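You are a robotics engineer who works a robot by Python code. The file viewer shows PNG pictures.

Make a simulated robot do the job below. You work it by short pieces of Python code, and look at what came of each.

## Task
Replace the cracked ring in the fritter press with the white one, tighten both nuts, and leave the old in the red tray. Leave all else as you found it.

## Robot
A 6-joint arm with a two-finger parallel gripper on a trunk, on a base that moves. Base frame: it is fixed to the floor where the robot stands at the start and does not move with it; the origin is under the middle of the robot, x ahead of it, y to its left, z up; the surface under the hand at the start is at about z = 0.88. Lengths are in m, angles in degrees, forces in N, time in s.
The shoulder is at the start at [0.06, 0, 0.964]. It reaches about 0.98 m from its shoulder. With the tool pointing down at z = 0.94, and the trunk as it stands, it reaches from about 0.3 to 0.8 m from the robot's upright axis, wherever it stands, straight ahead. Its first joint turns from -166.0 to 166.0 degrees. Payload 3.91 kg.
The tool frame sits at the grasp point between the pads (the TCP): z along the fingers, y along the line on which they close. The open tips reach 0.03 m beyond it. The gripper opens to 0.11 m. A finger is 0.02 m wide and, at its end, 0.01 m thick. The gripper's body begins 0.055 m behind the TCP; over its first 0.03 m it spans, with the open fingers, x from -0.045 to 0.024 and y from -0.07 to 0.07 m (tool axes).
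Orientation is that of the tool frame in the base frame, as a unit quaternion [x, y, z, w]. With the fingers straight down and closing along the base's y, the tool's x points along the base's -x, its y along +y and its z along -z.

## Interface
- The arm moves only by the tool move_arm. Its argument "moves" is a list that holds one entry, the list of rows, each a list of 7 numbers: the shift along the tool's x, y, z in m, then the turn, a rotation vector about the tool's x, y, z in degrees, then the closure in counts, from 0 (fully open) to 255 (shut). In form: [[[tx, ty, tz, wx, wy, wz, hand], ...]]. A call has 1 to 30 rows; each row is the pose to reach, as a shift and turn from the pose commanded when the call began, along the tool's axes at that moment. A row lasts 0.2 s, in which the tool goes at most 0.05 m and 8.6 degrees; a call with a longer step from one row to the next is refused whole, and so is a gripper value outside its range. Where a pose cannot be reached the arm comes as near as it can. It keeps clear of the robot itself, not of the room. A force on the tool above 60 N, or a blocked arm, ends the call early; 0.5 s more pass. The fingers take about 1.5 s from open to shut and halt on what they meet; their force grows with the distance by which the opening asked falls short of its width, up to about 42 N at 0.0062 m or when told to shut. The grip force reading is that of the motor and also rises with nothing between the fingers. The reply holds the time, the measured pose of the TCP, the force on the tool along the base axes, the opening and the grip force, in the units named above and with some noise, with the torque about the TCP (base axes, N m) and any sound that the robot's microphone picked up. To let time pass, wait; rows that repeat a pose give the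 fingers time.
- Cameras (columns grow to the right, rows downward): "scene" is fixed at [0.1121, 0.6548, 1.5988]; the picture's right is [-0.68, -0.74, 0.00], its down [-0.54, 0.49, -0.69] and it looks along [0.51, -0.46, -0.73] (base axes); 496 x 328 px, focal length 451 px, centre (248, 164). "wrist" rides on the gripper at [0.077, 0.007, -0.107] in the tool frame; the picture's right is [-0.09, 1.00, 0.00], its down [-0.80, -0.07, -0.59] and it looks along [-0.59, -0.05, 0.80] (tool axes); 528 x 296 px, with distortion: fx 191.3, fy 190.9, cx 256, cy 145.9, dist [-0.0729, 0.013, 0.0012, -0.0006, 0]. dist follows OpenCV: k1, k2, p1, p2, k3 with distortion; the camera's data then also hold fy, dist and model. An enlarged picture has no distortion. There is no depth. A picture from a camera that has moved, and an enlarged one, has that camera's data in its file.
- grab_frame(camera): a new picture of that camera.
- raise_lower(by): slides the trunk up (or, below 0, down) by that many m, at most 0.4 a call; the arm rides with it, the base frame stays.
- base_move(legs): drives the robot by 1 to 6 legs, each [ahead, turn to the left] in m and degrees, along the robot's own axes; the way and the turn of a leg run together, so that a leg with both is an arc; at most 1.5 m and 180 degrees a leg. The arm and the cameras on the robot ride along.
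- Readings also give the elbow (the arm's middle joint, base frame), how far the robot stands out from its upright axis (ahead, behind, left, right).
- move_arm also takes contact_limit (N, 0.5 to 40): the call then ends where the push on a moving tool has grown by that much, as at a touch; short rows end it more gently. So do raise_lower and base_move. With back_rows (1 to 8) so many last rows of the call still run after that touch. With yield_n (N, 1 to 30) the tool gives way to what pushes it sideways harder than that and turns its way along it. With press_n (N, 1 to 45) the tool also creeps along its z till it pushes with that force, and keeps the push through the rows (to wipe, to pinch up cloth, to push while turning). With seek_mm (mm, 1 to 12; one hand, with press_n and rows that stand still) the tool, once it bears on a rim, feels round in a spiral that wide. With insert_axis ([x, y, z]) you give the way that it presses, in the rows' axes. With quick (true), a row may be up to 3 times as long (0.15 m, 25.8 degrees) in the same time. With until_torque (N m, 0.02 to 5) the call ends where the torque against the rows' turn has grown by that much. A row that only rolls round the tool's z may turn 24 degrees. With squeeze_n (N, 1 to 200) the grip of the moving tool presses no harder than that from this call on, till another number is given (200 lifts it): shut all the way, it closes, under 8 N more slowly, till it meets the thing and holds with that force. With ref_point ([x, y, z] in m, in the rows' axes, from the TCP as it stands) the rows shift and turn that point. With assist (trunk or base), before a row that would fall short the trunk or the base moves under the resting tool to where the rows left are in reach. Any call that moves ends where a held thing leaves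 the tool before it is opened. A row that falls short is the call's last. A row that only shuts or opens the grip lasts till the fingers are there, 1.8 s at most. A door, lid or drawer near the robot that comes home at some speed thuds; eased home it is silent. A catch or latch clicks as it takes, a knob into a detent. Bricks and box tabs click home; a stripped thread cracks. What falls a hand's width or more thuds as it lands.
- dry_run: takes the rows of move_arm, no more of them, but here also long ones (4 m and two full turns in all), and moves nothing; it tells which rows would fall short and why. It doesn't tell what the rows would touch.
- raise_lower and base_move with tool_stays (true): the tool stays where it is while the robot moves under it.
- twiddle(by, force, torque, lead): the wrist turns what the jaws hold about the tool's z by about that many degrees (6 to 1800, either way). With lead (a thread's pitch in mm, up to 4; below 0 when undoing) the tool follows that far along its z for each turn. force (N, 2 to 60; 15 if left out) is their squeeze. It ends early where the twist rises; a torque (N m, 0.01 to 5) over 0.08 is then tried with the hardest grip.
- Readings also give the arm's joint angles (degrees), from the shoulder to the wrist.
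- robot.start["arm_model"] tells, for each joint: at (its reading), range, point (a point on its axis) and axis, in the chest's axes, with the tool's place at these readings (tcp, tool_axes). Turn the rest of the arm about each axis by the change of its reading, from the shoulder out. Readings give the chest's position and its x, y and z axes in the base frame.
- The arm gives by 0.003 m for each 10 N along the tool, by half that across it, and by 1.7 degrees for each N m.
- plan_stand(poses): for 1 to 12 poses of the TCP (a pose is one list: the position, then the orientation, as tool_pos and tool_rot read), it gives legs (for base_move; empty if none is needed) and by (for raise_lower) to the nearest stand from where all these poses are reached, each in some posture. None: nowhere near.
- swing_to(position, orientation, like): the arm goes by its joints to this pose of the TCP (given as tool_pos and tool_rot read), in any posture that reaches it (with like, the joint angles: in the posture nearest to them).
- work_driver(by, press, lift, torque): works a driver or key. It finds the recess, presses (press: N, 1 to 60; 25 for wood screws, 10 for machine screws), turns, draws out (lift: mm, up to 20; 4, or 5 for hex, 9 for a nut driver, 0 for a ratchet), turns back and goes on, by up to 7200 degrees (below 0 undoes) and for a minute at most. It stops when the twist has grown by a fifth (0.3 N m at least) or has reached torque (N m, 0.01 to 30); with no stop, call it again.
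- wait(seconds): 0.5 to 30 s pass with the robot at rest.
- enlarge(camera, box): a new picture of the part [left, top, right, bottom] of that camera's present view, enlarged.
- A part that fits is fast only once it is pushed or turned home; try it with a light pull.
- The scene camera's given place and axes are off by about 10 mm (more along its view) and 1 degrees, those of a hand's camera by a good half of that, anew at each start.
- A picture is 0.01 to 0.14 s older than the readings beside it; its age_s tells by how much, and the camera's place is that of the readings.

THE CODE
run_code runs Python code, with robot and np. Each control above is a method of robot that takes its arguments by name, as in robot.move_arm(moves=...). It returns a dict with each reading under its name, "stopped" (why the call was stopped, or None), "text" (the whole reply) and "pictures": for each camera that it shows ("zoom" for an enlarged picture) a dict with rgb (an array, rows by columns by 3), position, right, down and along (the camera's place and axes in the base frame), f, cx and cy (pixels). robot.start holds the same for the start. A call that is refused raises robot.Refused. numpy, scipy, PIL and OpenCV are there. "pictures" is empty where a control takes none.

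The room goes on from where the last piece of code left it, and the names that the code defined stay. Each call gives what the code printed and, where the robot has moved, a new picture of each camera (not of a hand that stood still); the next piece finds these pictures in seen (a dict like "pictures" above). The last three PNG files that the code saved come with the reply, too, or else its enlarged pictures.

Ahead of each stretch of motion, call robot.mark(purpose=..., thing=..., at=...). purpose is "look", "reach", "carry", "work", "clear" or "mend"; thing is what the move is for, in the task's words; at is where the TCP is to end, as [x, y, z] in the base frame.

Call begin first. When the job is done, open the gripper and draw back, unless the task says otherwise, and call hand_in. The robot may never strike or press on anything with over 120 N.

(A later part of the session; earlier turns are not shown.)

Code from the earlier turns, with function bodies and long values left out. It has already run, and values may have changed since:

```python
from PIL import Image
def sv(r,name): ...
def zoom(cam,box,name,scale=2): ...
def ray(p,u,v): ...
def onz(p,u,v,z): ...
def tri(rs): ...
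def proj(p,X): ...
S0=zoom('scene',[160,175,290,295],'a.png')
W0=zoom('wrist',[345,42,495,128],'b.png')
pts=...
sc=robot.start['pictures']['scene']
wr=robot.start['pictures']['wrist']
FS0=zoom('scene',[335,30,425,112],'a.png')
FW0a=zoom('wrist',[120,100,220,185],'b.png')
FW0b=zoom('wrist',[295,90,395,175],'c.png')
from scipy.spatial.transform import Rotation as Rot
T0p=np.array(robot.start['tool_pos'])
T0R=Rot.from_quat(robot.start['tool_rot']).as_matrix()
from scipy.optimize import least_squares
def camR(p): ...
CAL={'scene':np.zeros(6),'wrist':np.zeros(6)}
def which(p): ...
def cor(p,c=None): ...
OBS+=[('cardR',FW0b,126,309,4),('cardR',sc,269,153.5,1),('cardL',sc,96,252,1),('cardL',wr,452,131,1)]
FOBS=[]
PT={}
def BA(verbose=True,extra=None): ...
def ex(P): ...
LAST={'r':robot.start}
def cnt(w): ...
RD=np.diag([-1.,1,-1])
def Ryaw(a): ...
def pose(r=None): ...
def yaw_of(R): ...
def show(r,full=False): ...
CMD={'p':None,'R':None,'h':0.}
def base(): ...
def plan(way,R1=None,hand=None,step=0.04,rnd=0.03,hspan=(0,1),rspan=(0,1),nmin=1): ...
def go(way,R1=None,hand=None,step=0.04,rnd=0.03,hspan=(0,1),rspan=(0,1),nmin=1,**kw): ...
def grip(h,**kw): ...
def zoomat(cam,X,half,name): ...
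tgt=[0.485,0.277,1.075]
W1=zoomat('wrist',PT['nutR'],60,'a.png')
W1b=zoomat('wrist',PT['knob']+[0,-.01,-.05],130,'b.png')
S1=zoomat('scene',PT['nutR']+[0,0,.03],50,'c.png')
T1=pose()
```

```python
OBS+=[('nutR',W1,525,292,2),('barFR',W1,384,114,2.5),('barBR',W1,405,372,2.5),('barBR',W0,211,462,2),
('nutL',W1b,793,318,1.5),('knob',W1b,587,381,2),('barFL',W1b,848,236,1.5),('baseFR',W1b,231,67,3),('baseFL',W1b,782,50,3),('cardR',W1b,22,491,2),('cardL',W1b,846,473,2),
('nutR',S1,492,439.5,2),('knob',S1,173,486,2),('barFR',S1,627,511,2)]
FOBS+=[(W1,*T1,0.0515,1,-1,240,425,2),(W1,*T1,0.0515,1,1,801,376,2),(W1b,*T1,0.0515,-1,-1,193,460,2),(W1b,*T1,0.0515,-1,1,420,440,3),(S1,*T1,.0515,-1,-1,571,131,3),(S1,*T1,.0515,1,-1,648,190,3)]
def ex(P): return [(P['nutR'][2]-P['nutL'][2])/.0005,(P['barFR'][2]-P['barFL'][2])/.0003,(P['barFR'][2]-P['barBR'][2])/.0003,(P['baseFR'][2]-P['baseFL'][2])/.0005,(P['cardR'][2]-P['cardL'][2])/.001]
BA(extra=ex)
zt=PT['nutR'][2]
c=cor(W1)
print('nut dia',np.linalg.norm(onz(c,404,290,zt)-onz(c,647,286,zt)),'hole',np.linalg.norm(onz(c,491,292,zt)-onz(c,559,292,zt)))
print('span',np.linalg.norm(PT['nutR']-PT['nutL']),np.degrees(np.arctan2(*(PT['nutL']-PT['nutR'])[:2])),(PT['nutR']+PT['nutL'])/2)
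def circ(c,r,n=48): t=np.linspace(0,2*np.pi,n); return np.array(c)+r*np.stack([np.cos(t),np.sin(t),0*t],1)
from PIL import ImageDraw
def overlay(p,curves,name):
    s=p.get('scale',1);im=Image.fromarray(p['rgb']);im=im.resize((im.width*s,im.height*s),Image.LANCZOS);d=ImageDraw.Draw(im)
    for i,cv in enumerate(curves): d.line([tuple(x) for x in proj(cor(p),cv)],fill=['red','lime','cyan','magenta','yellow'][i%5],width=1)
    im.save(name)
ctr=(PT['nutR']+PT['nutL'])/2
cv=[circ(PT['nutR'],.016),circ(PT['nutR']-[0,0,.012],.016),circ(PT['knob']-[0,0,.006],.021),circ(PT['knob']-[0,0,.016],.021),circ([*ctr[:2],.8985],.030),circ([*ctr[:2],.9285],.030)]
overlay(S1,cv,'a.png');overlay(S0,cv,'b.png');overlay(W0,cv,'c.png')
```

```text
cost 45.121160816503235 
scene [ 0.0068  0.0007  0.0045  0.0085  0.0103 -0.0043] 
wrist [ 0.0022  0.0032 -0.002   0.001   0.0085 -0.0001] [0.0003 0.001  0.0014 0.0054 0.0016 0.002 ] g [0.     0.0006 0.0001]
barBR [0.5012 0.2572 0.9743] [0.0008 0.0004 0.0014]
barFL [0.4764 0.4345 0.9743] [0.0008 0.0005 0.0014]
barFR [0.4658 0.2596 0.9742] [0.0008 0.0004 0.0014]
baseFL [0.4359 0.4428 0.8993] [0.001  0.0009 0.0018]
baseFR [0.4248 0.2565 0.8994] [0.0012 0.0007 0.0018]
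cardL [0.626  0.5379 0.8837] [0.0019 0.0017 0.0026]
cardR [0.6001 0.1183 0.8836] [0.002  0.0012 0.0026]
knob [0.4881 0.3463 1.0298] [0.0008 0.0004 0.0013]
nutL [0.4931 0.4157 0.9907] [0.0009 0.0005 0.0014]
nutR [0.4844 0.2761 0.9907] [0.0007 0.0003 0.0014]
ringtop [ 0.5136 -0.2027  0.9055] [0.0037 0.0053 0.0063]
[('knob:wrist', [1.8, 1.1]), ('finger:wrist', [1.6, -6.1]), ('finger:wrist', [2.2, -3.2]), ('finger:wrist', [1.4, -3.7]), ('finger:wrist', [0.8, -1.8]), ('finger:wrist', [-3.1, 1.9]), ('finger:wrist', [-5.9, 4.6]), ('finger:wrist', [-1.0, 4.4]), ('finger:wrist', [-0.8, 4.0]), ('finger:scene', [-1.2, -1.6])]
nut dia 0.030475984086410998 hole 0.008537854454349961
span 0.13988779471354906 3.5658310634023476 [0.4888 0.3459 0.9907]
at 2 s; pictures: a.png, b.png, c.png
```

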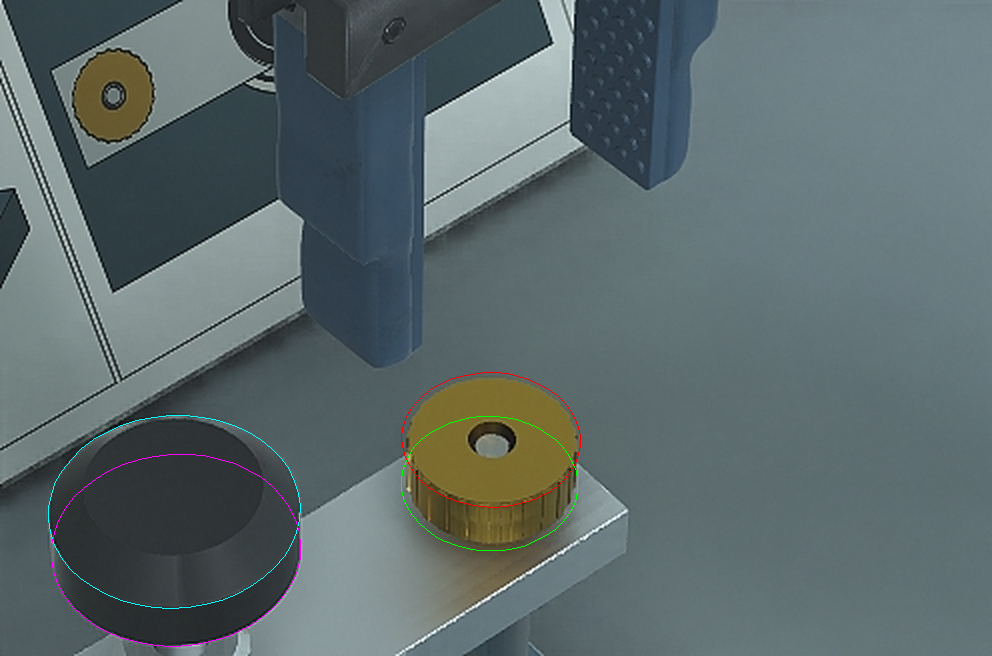

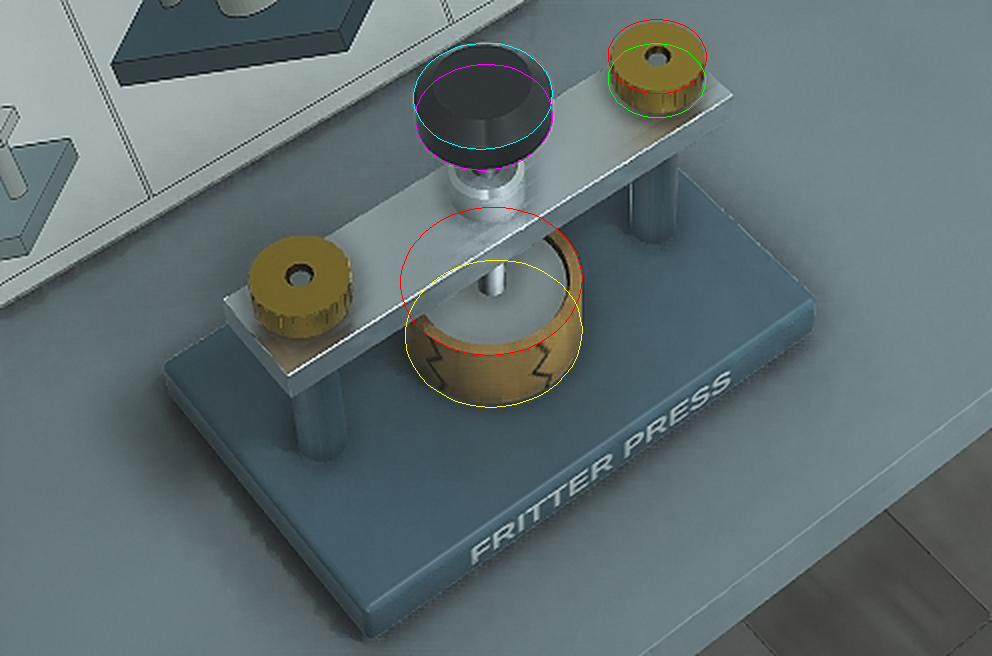

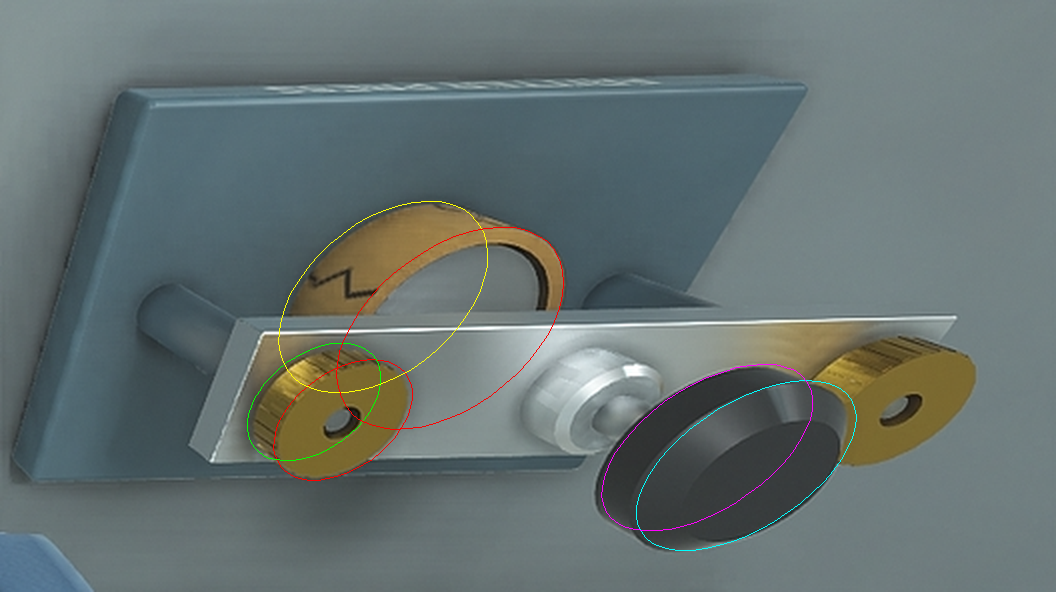

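```python
L=[]
for i in range(6):
    r=robot.grab_frame(camera='wrist'); p=r['pictures']['wrist']
    print(p['position'],p['right'],p['along'],r.get('tool_pos'),r.get('tool_rot'),r.get('time'))
print(r.keys()); print(r['text'])
for p,T in((wr,(T0p,T0R)),(W1,T1)):
    print(T[1].T@(p['position']-T[0]),'\n',T[1].T@camR(p))
```

```text
[0.4057 0.2855 1.1823] [ 0.0888  0.996  -0.0021] [ 0.5938 -0.0547 -0.8027] None None None
[0.4057 0.2855 1.1823] [ 0.0888  0.996  -0.0021] [ 0.5938 -0.0547 -0.8027] None None None
[0.4057 0.2855 1.1823] [ 0.0888  0.996  -0.0021] [ 0.5938 -0.0547 -0.8027] None None None
[0.4057 0.2855 1.1823] [ 0.0888  0.996  -0.0021] [ 0.5938 -0.0547 -0.8027] None None None
[0.4057 0.2855 1.1823] [ 0.0888  0.996  -0.0021] [ 0.5938 -0.0547 -0.8027] None None None
[0.4057 0.2855 1.1823] [ 0.0888  0.996  -0.0021] [ 0.5938 -0.0547 -0.8027] None None None
dict_keys(['stopped', 'text', 'taken', 'pictures'])
taken
[ 0.0761  0.0072 -0.108 ] 
 [[-0.0893 -0.8029 -0.5893]
 [ 0.996  -0.0719 -0.053 ]
 [ 0.0002 -0.5917  0.8061]]
[ 0.0777  0.0083 -0.1069] 
 [[-0.0868 -0.8022 -0.5907]
 [ 0.9962 -0.0697 -0.0519]
 [ 0.0005 -0.593   0.8052]]
at 2 s; pictures: none, as the robot has not moved
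```

```python
MR=RD.T@camR(wr); Mt=np.array([0.0769,0.0071,-0.1073])
def tool_of(p):
    R=camR(p)@MR.T; return np.array(p['position'])-R@Mt,R
def now(): return tool_of(robot.grab_frame(camera='wrist')['pictures']['wrist'])
print(tool_of(wr),tool_of(W1))
FOBS=[(p,*(tool_of(wr) if w>0.1 else tool_of(W1)),w,*rest) for p,tp,tR,w,*rest in FOBS]
BA(extra=ex)
print('span',np.linalg.norm(PT['nutR']-PT['nutL']),np.degrees(np.arctan2(*(PT['nutL']-PT['nutR'])[:2])),(PT['nutR']+PT['nutL'])/2)
print(LAST['r']['text'])
```

```text
(array([0.4263, 0.0513, 1.1542]), array([[-1.,  0., -0.],
       [-0.,  1., -0.],
       [-0.,  0., -1.]])) (array([0.483 , 0.278 , 1.0753]), array([[-1.    ,  0.0015,  0.0035],
       [ 0.0015,  1.    , -0.0024],
       [-0.0035, -0.0024, -1.    ]]))
cost 13.613226111067105 
scene [-0.0013 -0.0026  0.0042  0.0034  0.0202 -0.0079] 
wrist [ 0.0028  0.0048 -0.0023  0.0106  0.0063  0.0029] [0.0003 0.0009 0.001  0.0047 0.0015 0.0017] g [-0.0003  0.0009  0.0001]
barBR [0.5002 0.2575 0.9742] [0.0007 0.0003 0.0012]
barFL [0.4762 0.4353 0.9742] [0.0006 0.0005 0.0012]
barFR [0.4649 0.26   0.9742] [0.0006 0.0003 0.0012]
baseFL [0.4348 0.4436 0.8998] [0.0008 0.0008 0.0016]
baseFR [0.4231 0.2571 0.8998] [0.0011 0.0007 0.0016]
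cardL [0.6249 0.5378 0.8829] [0.0017 0.0016 0.0024]
cardR [0.5976 0.1183 0.8828] [0.0018 0.0012 0.0023]
knob [0.4881 0.3471 1.0295] [0.0005 0.0004 0.0011]
nutL [0.493  0.4164 0.9904] [0.0006 0.0004 0.0012]
nutR [0.4838 0.2765 0.9905] [0.0005 0.0002 0.0011]
ringtop [ 0.5081 -0.1988  0.9099] [0.0032 0.005  0.0059]
[('knob:wrist', [2.0, 0.9]), ('finger:wrist', [0.1, 2.0]), ('finger:wrist', [0.8, 2.1])]
span 0.14022507172777826 3.7577492716502836 [0.4884 0.3465 0.9905]
time: 2.3
tool_pos: [0.4838, 0.2768, 1.0757]
tool_rot: [0.001, 1.0, -0.001, 0.002]
wrist_force: [0.0, -0.4, 0.1]
moment: [-0.02, 0.0, 0.05]
width: 0.0512
grasp_force: 0.1
joint angles: [-33.3, 14.9, 0.0, 90.2, -0.2, 74.8, 33.4]
elbow: [0.1773, 0.0772, 1.3411]
joints allow a turn about the tool's z of: [140.0, -200.0]
trunk travel left (down, up): [-0.389, 0.221]
robot x, y, heading: [0.0028, -0.0003, -0.1]
stands out: [0.538, 0.26, 0.334, 0.263]
chest position: [-0.0013, 0.0002, 0.9658]
chest axes: [[1.0, 0.0, 0.0], [0.0, 1.0, 0.0001], [0.0, -0.0001, 1.0]]
at 2 s; pictures: none, as the robot has not moved
```

```python
def est():
    a,Ra=pose(); b,Rb=now(); return (a+2*b)/3, Rot.from_matrix([Ra,Rb,Rb]).mean().as_matrix()
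def sync(): CMD['p'],CMD['R']=est()
sync()
NR=PT['nutR'].copy();NL=PT['nutL'].copy()
r=go([[NR[0],NR[1],1.008]],Ryaw(0),cnt(0.044),step=0.02)
print(now())
W2=zoomat('wrist',NR,60,'a.png')
S2=zoomat('scene',NR+[0,0,.0],42,'b.png')
```

```text
t 3.8 p [0.4843 0.2771 1.0085] yaw -0.0 z [-0.006  0.004 -1.   ] F [-0.7, -0.1, 0.5] M [0.03, -0.02, -0.02] w 0.0455 g 0.0 j [-32.8, 17.4, 0.0, 97.4, 0.4, 65.4, 32.8] stop None ["joints allow a turn about the tool's z of: [140.0, -200.0]"]
(array([0.4851, 0.2753, 1.0094]), array([[-1.    ,  0.0029, -0.0046],
       [ 0.0028,  1.    ,  0.0048],
       [ 0.0047,  0.0048, -1.    ]]))
at 4 s; pictures: scene, wrist, a.png, b.png
```

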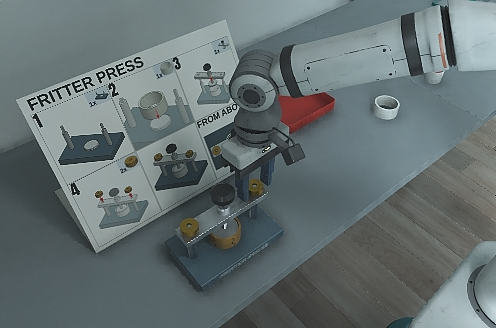

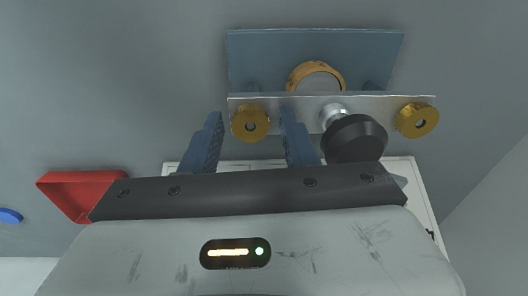

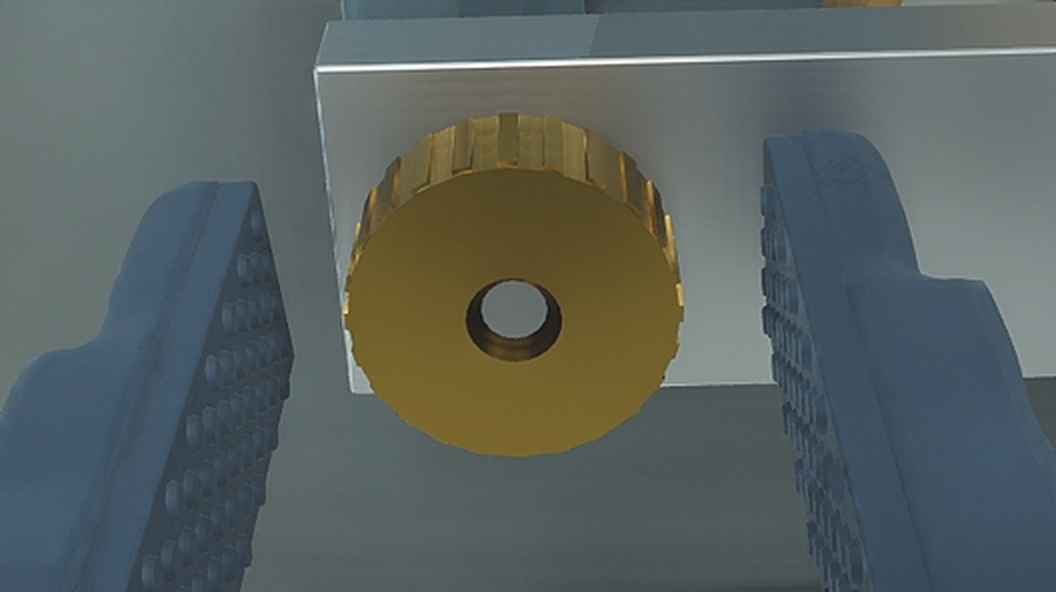

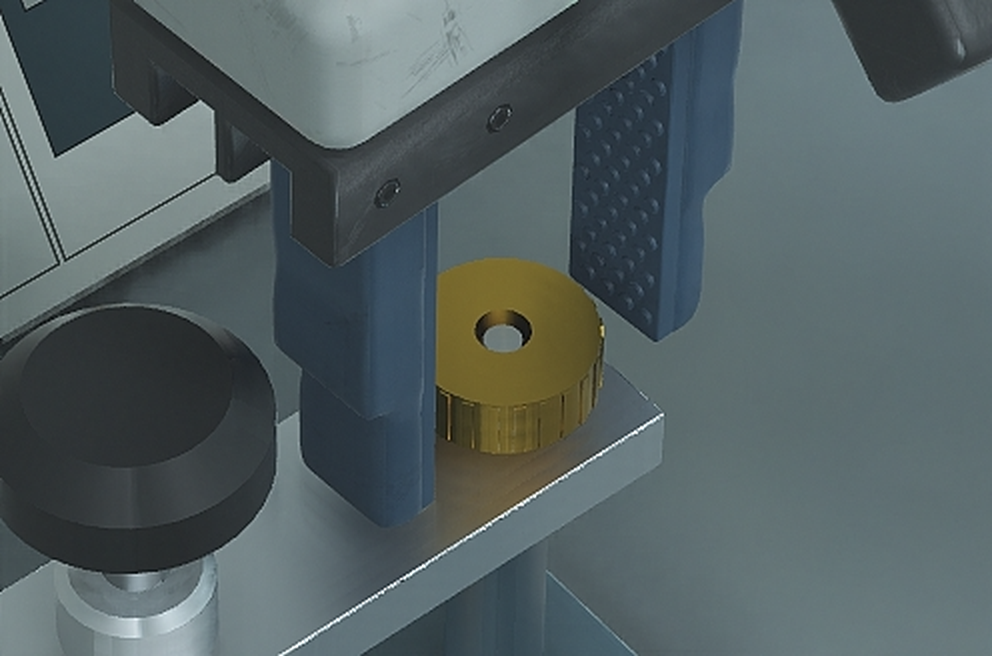

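```python
def tpic(p):
    q=dict(p); q['position']=Mt.copy(); q['right'],q['down'],q['along']=MR.T; return cor(q,CAL['wrist'])
def fitcircle(q,uv,r=None,z=None,z0=0.02):
    uv=np.array(uv,float)
    def f(x):
        zz=z if z is not None else x[2]; rr=r if r is not None else x[2]
        P=np.array([onz(q,u,v,zz) for u,v in uv]); return np.linalg.norm(P[:,:2]-x[:2],axis=1)-rr
    zz=z if z is not None else z0
    P=np.array([onz(q,u,v,zz) for u,v in uv]).mean(0)
    s=least_squares(f,[P[0],P[1],0.02 if z is not None else z0],x_scale=1e-3,loss='soft_l1',f_scale=3e-4); return s.x,np.std(s.fun)
q=tpic(W2)
uv=[(345,312),(683,308),(516,457),(512,167),(400,198),(630,197),(395,415),(635,413)]
print(fitcircle(q,uv,r=0.015)); print(fitcircle(q,uv,z=1.0085-.9905))
print(onz(q,514.5,319.5,0.018))
```

```text
(array([ 0.0008, -0.0002,  0.0161]), np.float64(0.00023410825996824419))
(array([-0.0003, -0.0003,  0.0152]), np.float64(0.00023753022973144888))
[-0.0004 -0.0003  0.018 ]
at 4 s; pictures: none, as the robot has not moved
```

```python
robot.mark(purpose='work',thing='near nut',at=[float(NR[0]),float(NR[1]),1.011])
r=robot.twiddle(by=-720,force=25,lead=-1.25);show(r,True);CMD['p']=CMD['R']=None
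print(now())
W3=zoomat('wrist',NR,60,'a.png')
S3=zoomat('scene',NR+[0,0,.0],42,'b.png')
```

```text
time: 30.0
tool_pos: [0.4868, 0.2767, 1.0133]
tool_rot: [1.0, 0.004, -0.002, 0.003]
wrist_force: [0.4, -0.7, -0.6]
mean force: [-0.73, -0.52, -2.52]
moment: [-0.02, 0.0, 0.02]
width: 0.0447
grasp_force: 0.1
joint angles: [-33.0, 17.4, 0.0, 96.6, -0.2, 66.4, -147.3]
elbow: [0.1893, 0.0864, 1.3348]
trunk travel left (down, up): [-0.389, 0.221]
robot x, y, heading: [0.0028, -0.0003, -0.1]
stands out: [0.59, 0.26, 0.333, 0.263]
chest position: [-0.0011, 0.0004, 0.9659]
chest axes: [[1.0, 0.0, -0.0002], [0.0, 1.0, -0.0001], [0.0002, 0.0001, 1.0]]
fingers rolled: -720.0
strokes: 5
(array([0.4882, 0.2781, 1.0147]), array([[ 1.    ,  0.0061, -0.0058],
       [ 0.0061, -1.    , -0.0062],
       [-0.0059,  0.0062, -1.    ]]))
at 30 s; pictures: scene, wrist, a.png, b.png
```

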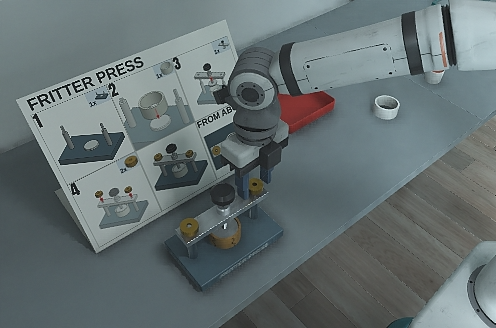

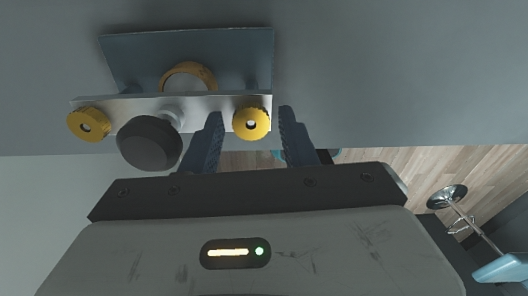

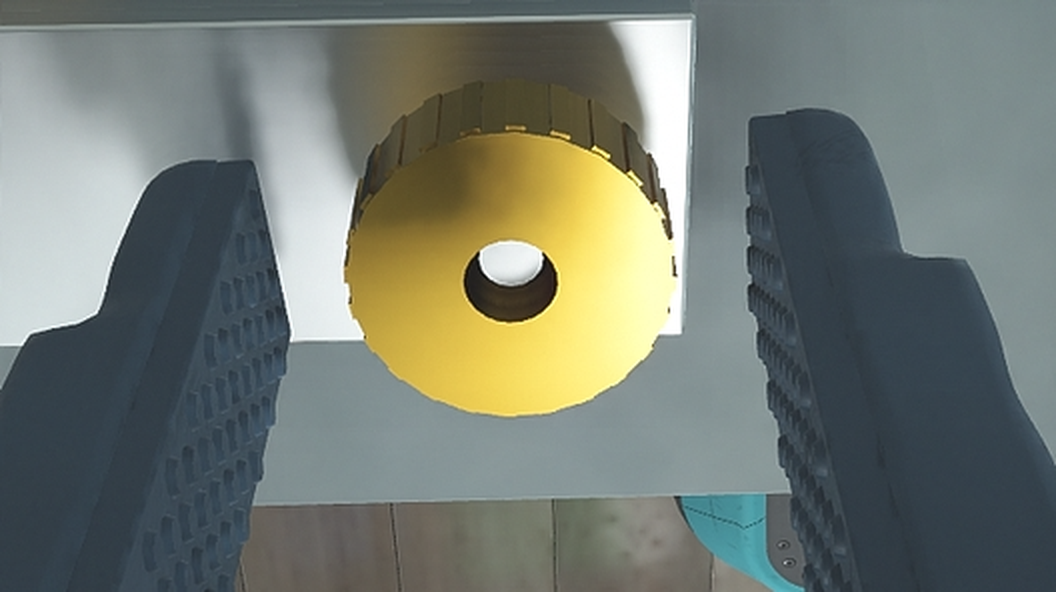

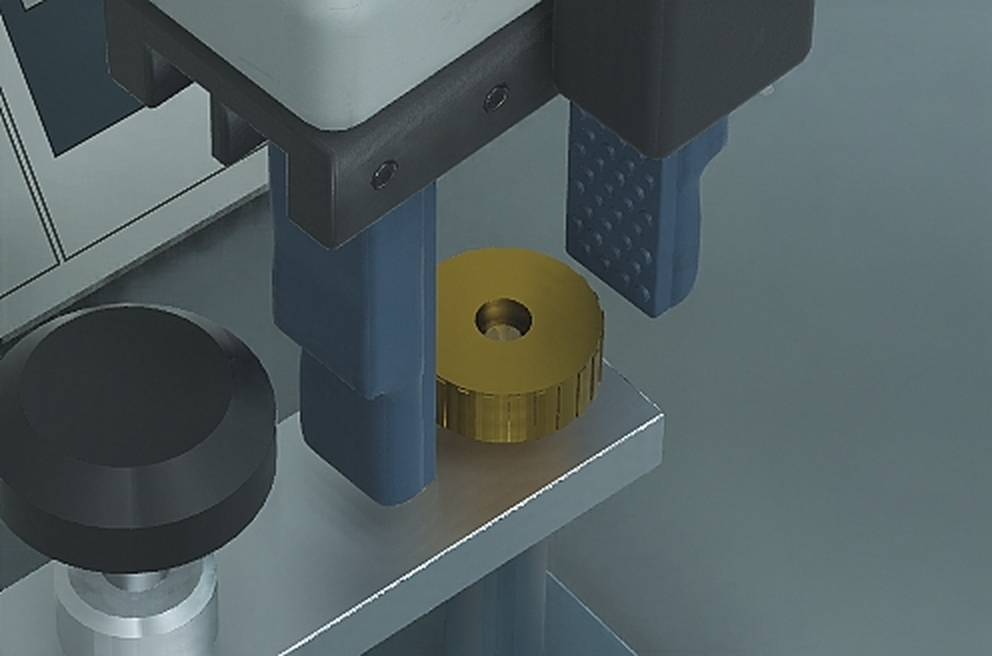

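```python
q=tpic(W3)
uv=[(345,275),(676,270),(513,416),(512,131),(400,162),(625,162),(395,376),(630,374)]
print(fitcircle(q,uv,r=0.015)); print(fitcircle(q,uv,z=0.02))
print(onz(q,510.5,281,0.02))
c=cor(S3)
a=proj(c,NR)[0];print(a,proj(c,NR+[0,0,.001])[0]-a,proj(c,NR+[.001,0,0])[0]-a,proj(c,NR+[0,.001,0])[0]-a)
# bar corners in tool frame
for q,uvs in((tpic(W2),[(315,68),(351,392)]),(tpic(W3),[(694,17),(683,333)])):
    for z in(.032,.034,.036,.038):
        A,B=[onz(q,*x,z) for x in uvs];print(z,A,B,np.linalg.norm(A-B),(A+B)/2)
```

```text
(array([0.0011, 0.0003, 0.0184]), np.float64(0.00021284046424949416))
(array([0.0002, 0.0002, 0.0152]), np.float64(0.0002155018375178708))
[0.0001 0.0002 0.02  ]
[502.1446 330.0561] [ 0.2013 -4.3118] [-4.5379 -3.697 ] [-4.7628  3.3427]
0.032 [ 0.0192 -0.0166  0.032 ] [-0.0154 -0.019   0.032 ] 0.03471500240066647 [ 0.0019 -0.0178  0.032 ]
0.034 [ 0.0184 -0.017   0.034 ] [-0.0167 -0.0194  0.034 ] 0.035197258302626086 [ 0.0009 -0.0182  0.034 ]
0.036 [ 0.0177 -0.0174  0.036 ] [-0.0179 -0.0198  0.036 ] 0.035679514204585705 [-0.0001 -0.0186  0.036 ]
0.038 [ 0.0169 -0.0177  0.038 ] [-0.0192 -0.0202  0.038 ] 0.03616177010654534 [-0.0011 -0.0189  0.038 ]
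0.032 [0.0191 0.0186 0.032 ] [-0.0143  0.0163  0.032 ] 0.033385436087497486 [0.0024 0.0174 0.032 ]
0.034 [0.0183 0.0187 0.034 ] [-0.0155  0.0164  0.034 ] 0.03384922184233823 [0.0014 0.0176 0.034 ]
0.036 [0.0175 0.0189 0.036 ] [-0.0167  0.0165  0.036 ] 0.034313007597178986 [0.0004 0.0177 0.036 ]
0.038 [0.0168 0.019  0.038 ] [-0.0179  0.0166  0.038 ] 0.03477679335201974 [-0.0006  0.0178  0.038 ]
at 30 s; pictures: none, as the robot has not moved
```

```python
r=robot.twiddle(by=-1800,force=20,lead=-1.15);show(r,True);CMD['p']=CMD['R']=None
print(now())
def wz(name,box=[190,90,310,158]): return zoom('wrist',box,name)
W4=wz('a.png')
S4=zoomat('scene',NR+[0,0,.0],42,'b.png')
```

```text
time: 69.4
tool_pos: [0.4858, 0.2755, 1.0197]
tool_rot: [1.0, 0.005, -0.003, 0.003]
wrist_force: [-0.5, 0.7, -0.2]
moment: [0.01, 0.01, -0.04]
width: 0.0288
grasp_force: 20.5
joint angles: [-32.9, 17.2, 0.0, 95.8, -0.1, 67.5, -147.6]
elbow: [0.1904, 0.0828, 1.3361]
trunk travel left (down, up): [-0.389, 0.221]
robot x, y, heading: [0.0028, -0.0003, -0.1]
stands out: [0.591, 0.26, 0.333, 0.263]
chest position: [-0.0012, 0.0004, 0.9658]
chest axes: [[1.0, 0.0, -0.0001], [0.0, 1.0, -0.0001], [0.0001, 0.0001, 1.0]]
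fingers rolled: -900.0
strokes: 6
stopped: it has come off its thread and is still held
(array([0.4861, 0.2761, 1.0209]), array([[ 0.9999,  0.0085, -0.0087],
       [ 0.0084, -0.9999, -0.0065],
       [-0.0087,  0.0065, -0.9999]]))
at 69 s; pictures: scene, wrist, a.png, b.png
```

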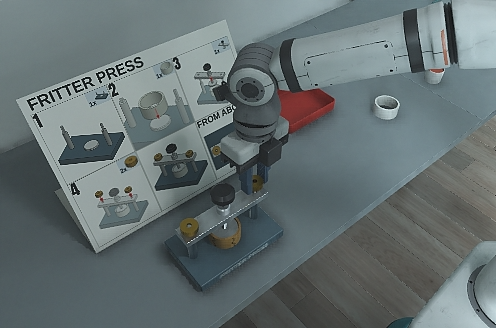

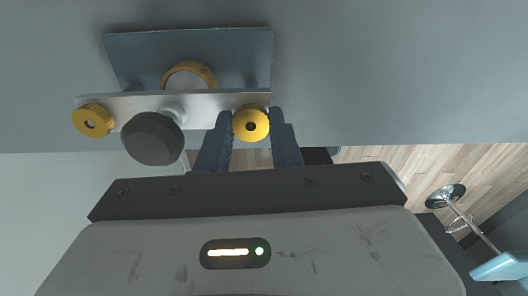

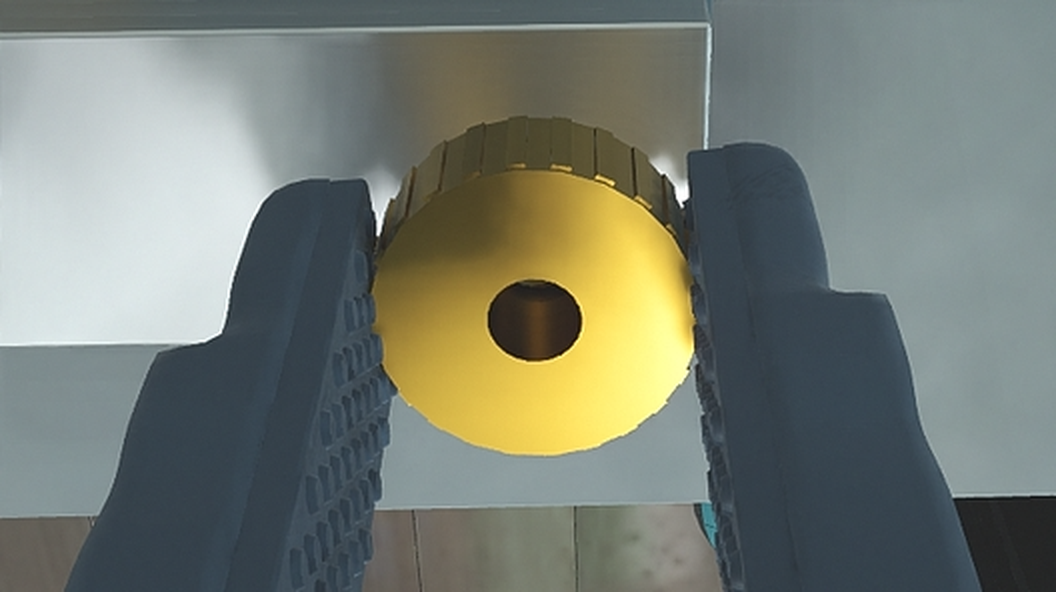

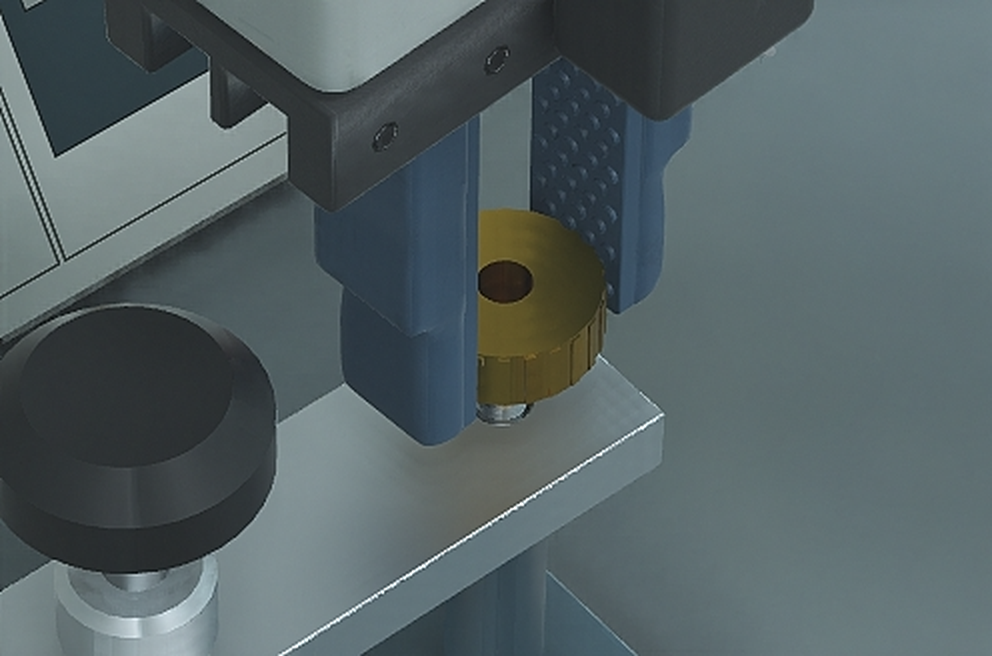

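```python
OFF_R=est(); sync(); CMD['h']=255.
PR=np.array([0.44,0.195])
robot.mark(purpose='carry',thing='near nut',at=[0.44,0.195,0.914])
p=CMD['p']
r=go([[p[0],p[1],1.05],[PR[0],PR[1],1.04],[PR[0],PR[1],0.925]],Ryaw(90),255,step=0.035,rnd=0.025,rspan=(0.06,0.9),squeeze_n=20)
r=go([[PR[0],PR[1],0.905]],step=0.003,contact_limit=3)
W5=wz('a.png')
S5=zoomat('scene',[*PR,.89],42,'b.png')
```

```text
t 73.5 p [0.4412 0.1952 0.9251] yaw 90.3 z [ 0. -0. -1.] F [-0.4, 0.4, -0.1] M [0.0, -0.04, 0.01] w 0.0288 g 20.4 j [-27.1, 12.7, 0.0, 118.5, 0.0, 48.8, -63.2] stop None ["joints allow a turn about the tool's z of: [230.0, -110.0]"]
t 75.3 p [0.4416 0.1959 0.9138] yaw 90.3 z [ 0. -0. -1.] F [0.8, 0.3, 2.1] M [-0.01, -0.03, 0.02] w 0.0288 g 20.5 j [-27.1, 13.8, 0.0, 119.2, 0.0, 47.0, -63.2] stop stopped in row 7: the force on the tool changed by as much as was asked; the commanded pose now lies on the row's line, as far along as the tool got ["joints allow a turn about the tool's z of: [230.0, -110.0]", "stopped in row 7: the force on the tool changed by as much as was asked; the commanded pose now lies on the row's line, as far along as the tool got"]
at 75 s; pictures: scene, wrist, a.png, b.png
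```

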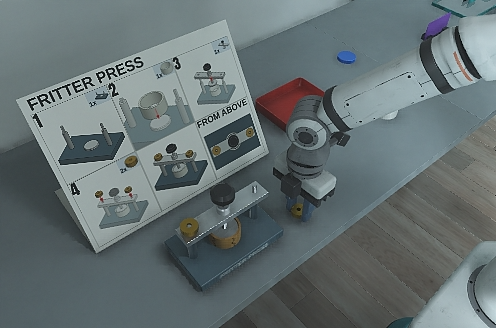

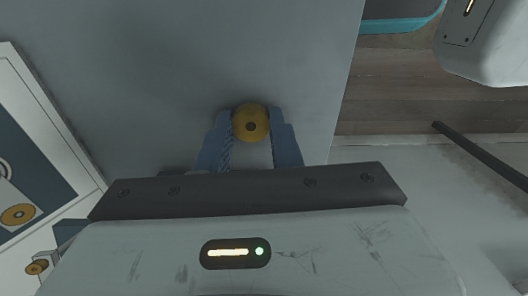

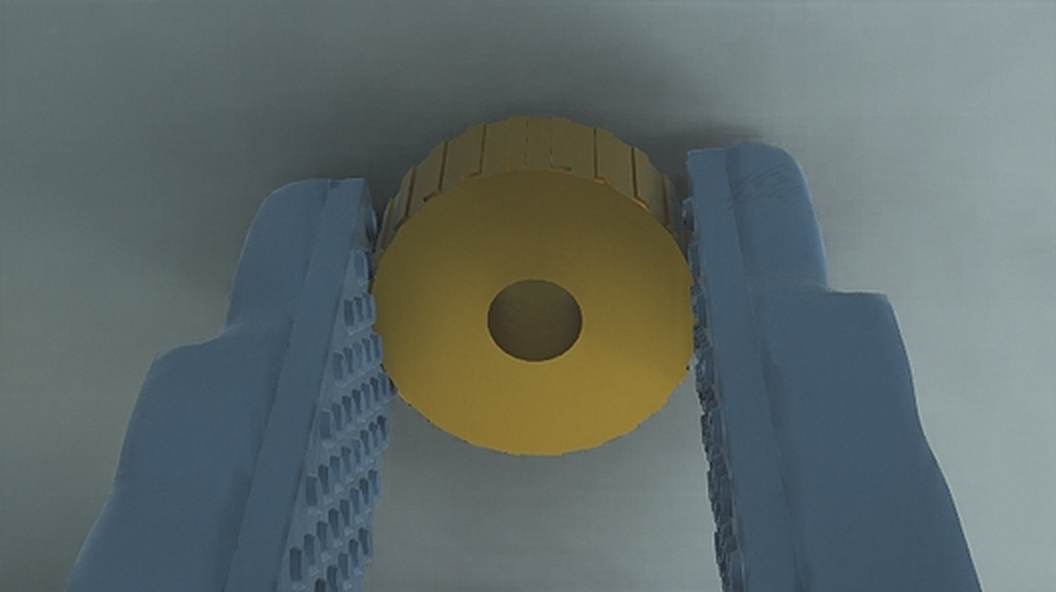

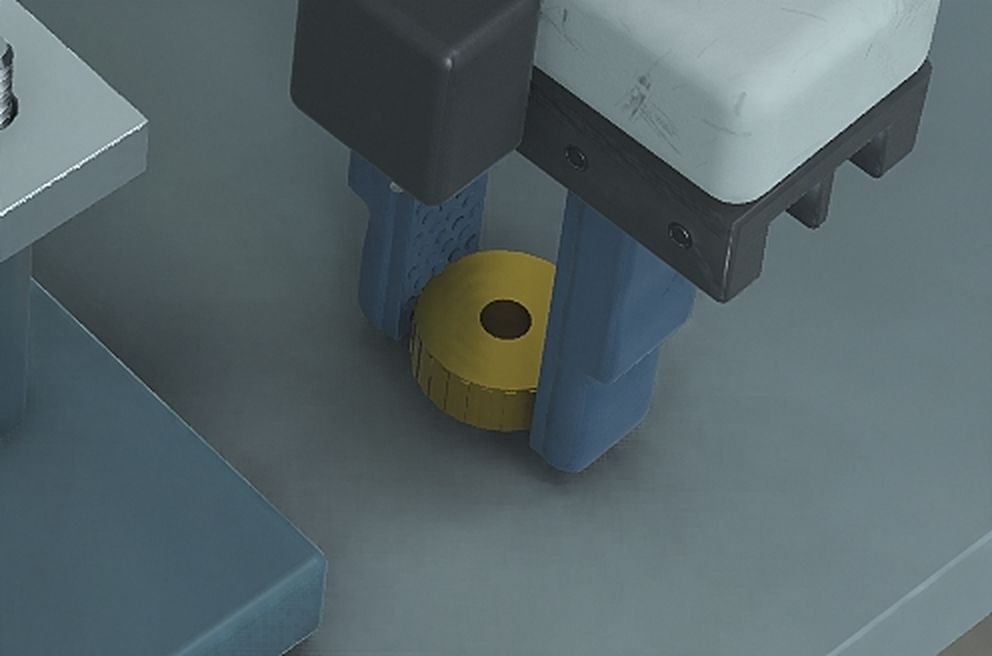

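```python
PUT_R=est(); print(PUT_R); sync()
robot.mark(purpose='clear',thing='near nut',at=[0.441,0.195,1.07])
grip(cnt(0.046))
robot.mark(purpose='reach',thing='far nut',at=[float(NL[0]),float(NL[1]),1.008])
p=CMD['p']
r=go([[p[0],p[1],1.085],[NL[0],NL[1],1.085],[NL[0],NL[1],1.03]],Ryaw(0),cnt(0.046),step=0.04,rnd=0.035,rspan=(0.3,0.9))
print(now())
W6=wz('a.png',[190,75,310,143])
S6=zoomat('scene',NL,42,'b.png')
S6r=zoomat('scene',NR,42,'c.png')
```

```text
(array([0.4424, 0.1949, 0.9142]), array([[ 0.0043, -1.    ,  0.0006],
       [-1.    , -0.0043,  0.0014],
       [-0.0014, -0.0006, -1.    ]]))
t 76.1 p [0.4417 0.196  0.9136] yaw 90.3 z [ 0. -0. -1.] F [0.7, -0.1, -0.9] M [0.01, 0.0, 0.0] w 0.0455 g 0.0 j [-27.1, 13.8, 0.0, 119.2, 0.0, 47.0, -63.2] stop None ['mean force: [0.14, 0.07, 0.16]', "joints allow a turn about the tool's z of: [230.0, -110.0]"]
t 81.7 p [0.4921 0.4164 1.0276] yaw 0.1 z [ 0.004 -0.002 -1.   ] F [-1.0, 0.7, 0.5] M [-0.04, -0.04, -0.01] w 0.0455 g 0.0 j [-44.1, 30.1, 0.0, 74.8, -0.3, 75.1, 44.0] stop None ["joints allow a turn about the tool's z of: [120.0, -210.0]"]
(array([0.4908, 0.4181, 1.0291]), array([[-1.    , -0.0012,  0.0048],
       [-0.0013,  1.    , -0.004 ],
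       [-0.0048, -0.004 , -1.    ]]))
at 82 s; pictures: scene, wrist, a.png, b.png, c.png
```

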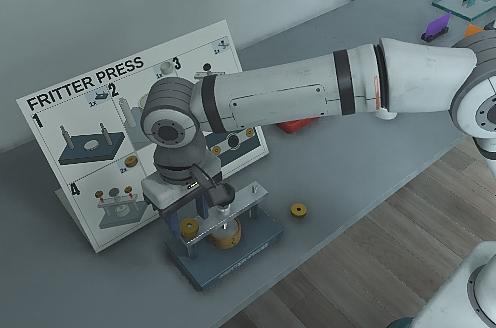

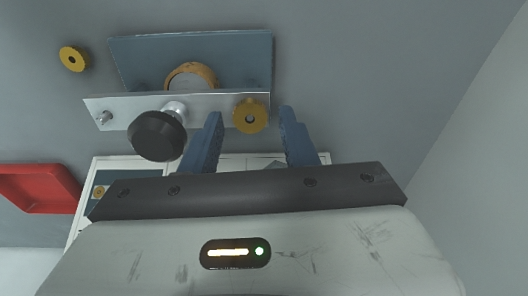

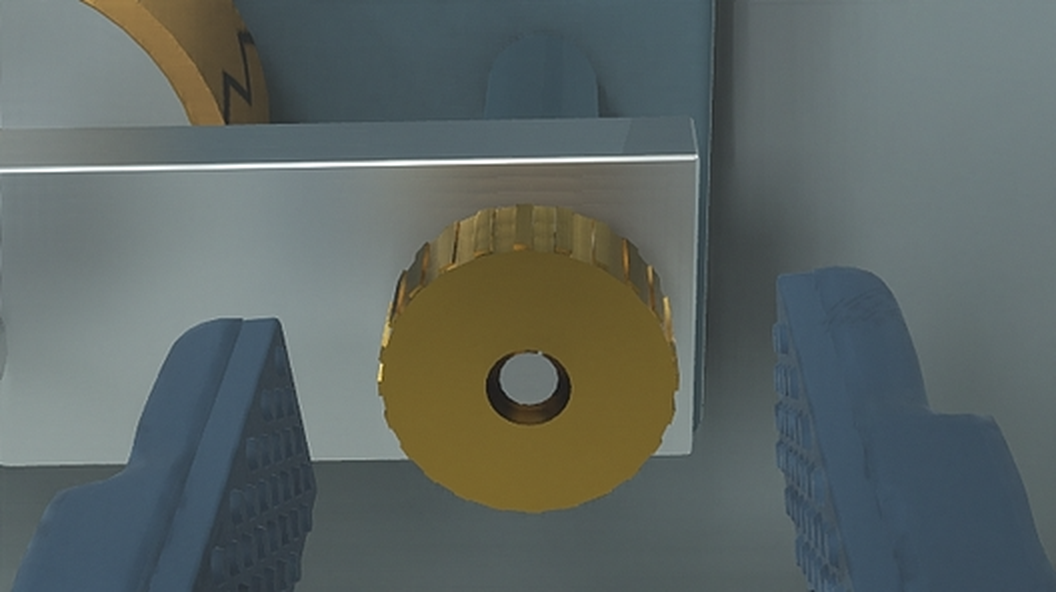

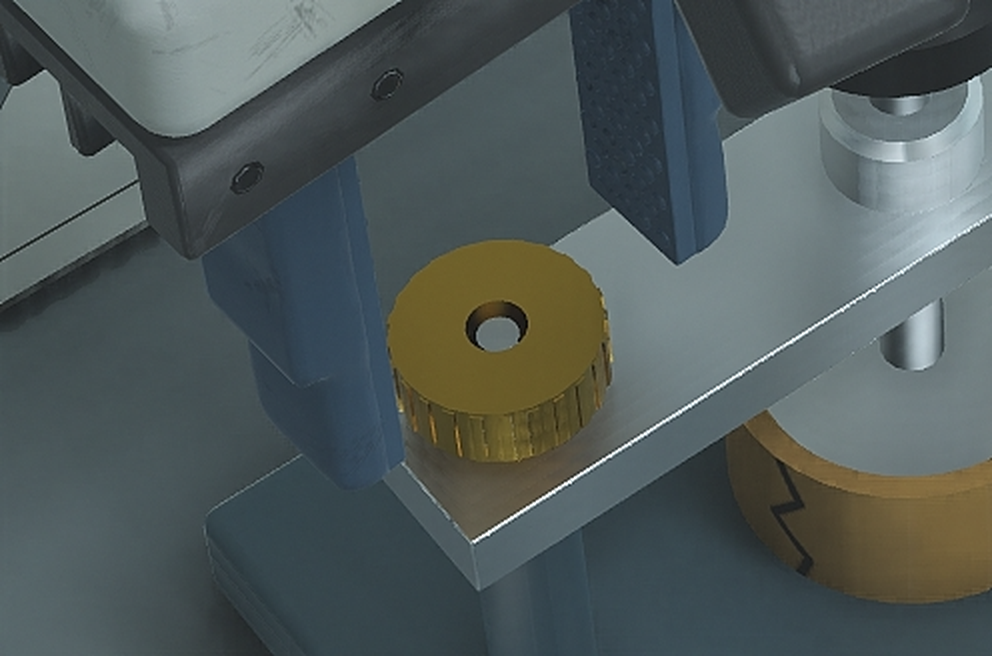

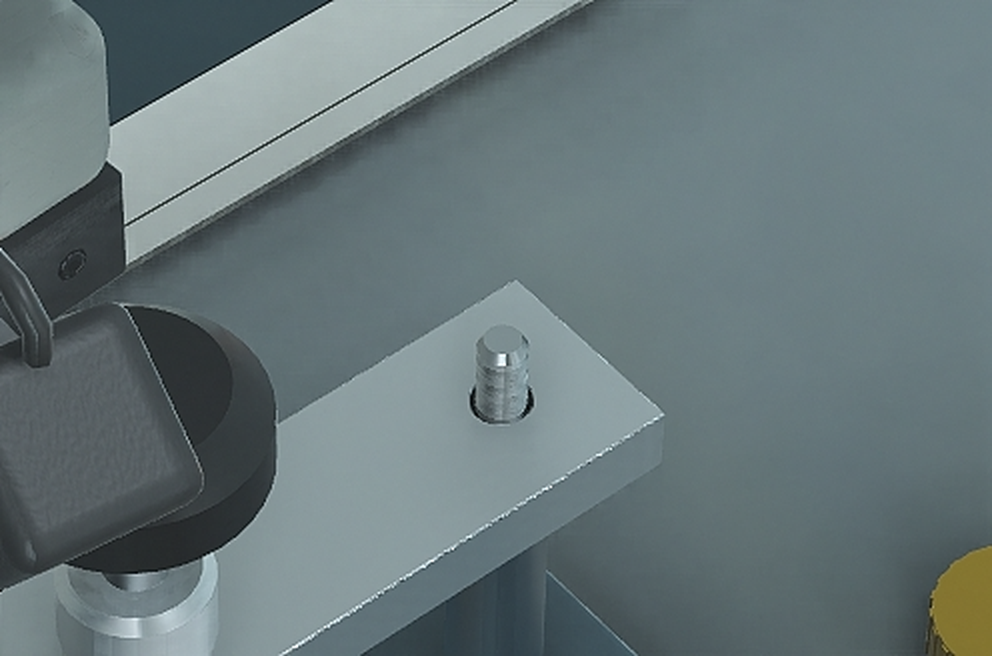

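```python
q=tpic(W6)
uv=[(378,375),(679,372),(532,513),(525,248),(430,274),(625,271),(425,477),(640,472)]
x,e=fitcircle(q,uv,r=0.0152);print(x,e)
X=onz(q,528.5,386.5,x[2]);print(X)
assert np.abs(X[:2]).max()<0.003 and abs(X[2]-0.038)<0.004
d=CMD['R']@np.array([X[0],X[1],0]);
tg=CMD['p']+d+[0,0,-(0.5*(X[2]+1.0283-.9905)-0.018)]
print(tg)
r=go([tg],step=0.015)
W7=wz('a.png'); AT_L=est()
robot.mark(purpose='work',thing='far nut',at=[float(NL[0]),float(NL[1]),1.02])
r=robot.twiddle(by=-1800,force=20,lead=-1.25);show(r,True);CMD['p']=CMD['R']=None
print(now())
W8=wz('b.png')
S8=zoomat('scene',NL,42,'c.png')
```

```text
[-0.0021 -0.0011  0.0347] 0.000222631382710451
[-0.0022 -0.0012  0.0347]
[0.4952 0.4153 1.0117]
t 82.5 p [0.4941 0.4158 1.01  ] yaw 0.1 z [ 0.004 -0.004 -1.   ] F [0.6, 0.0, -0.3] M [0.03, -0.01, -0.01] w 0.0455 g 0.0 j [-43.8, 30.6, 0.0, 76.7, -0.3, 72.7, 43.7] stop None ["joints allow a turn about the tool's z of: [120.0, -210.0]"]
time: 141.4
tool_pos: [0.4969, 0.4162, 1.0194]
tool_rot: [0.996, 0.09, 0.002, -0.001]
wrist_force: [-0.8, -0.5, -0.1]
moment: [-0.04, -0.02, 0.04]
width: 0.0288
grasp_force: 19.8
joint angles: [-43.6, 30.5, 0.0, 75.5, 0.1, 73.7, -146.8]
elbow: [0.2305, 0.1613, 1.2912]
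trunk travel left (down, up): [-0.389, 0.221]
robot x, y, heading: [0.0028, -0.0003, -0.1]
stands out: [0.598, 0.26, 0.475, 0.263]
chest position: [-0.0012, 0.0004, 0.9658]
chest axes: [[1.0, 0.0, -0.0001], [0.0, 1.0, -0.0001], [0.0001, 0.0001, 1.0]]
fingers rolled: -1450.0
strokes: 9
stopped: it has come off its thread and is still held
(array([0.4968, 0.4162, 1.0196]), array([[ 0.9839,  0.1787,  0.0027],
       [ 0.1787, -0.9839,  0.0058],
       [ 0.0037, -0.0052, -1.    ]]))
at 141 s; pictures: scene, wrist, a.png, b.png, c.png
```

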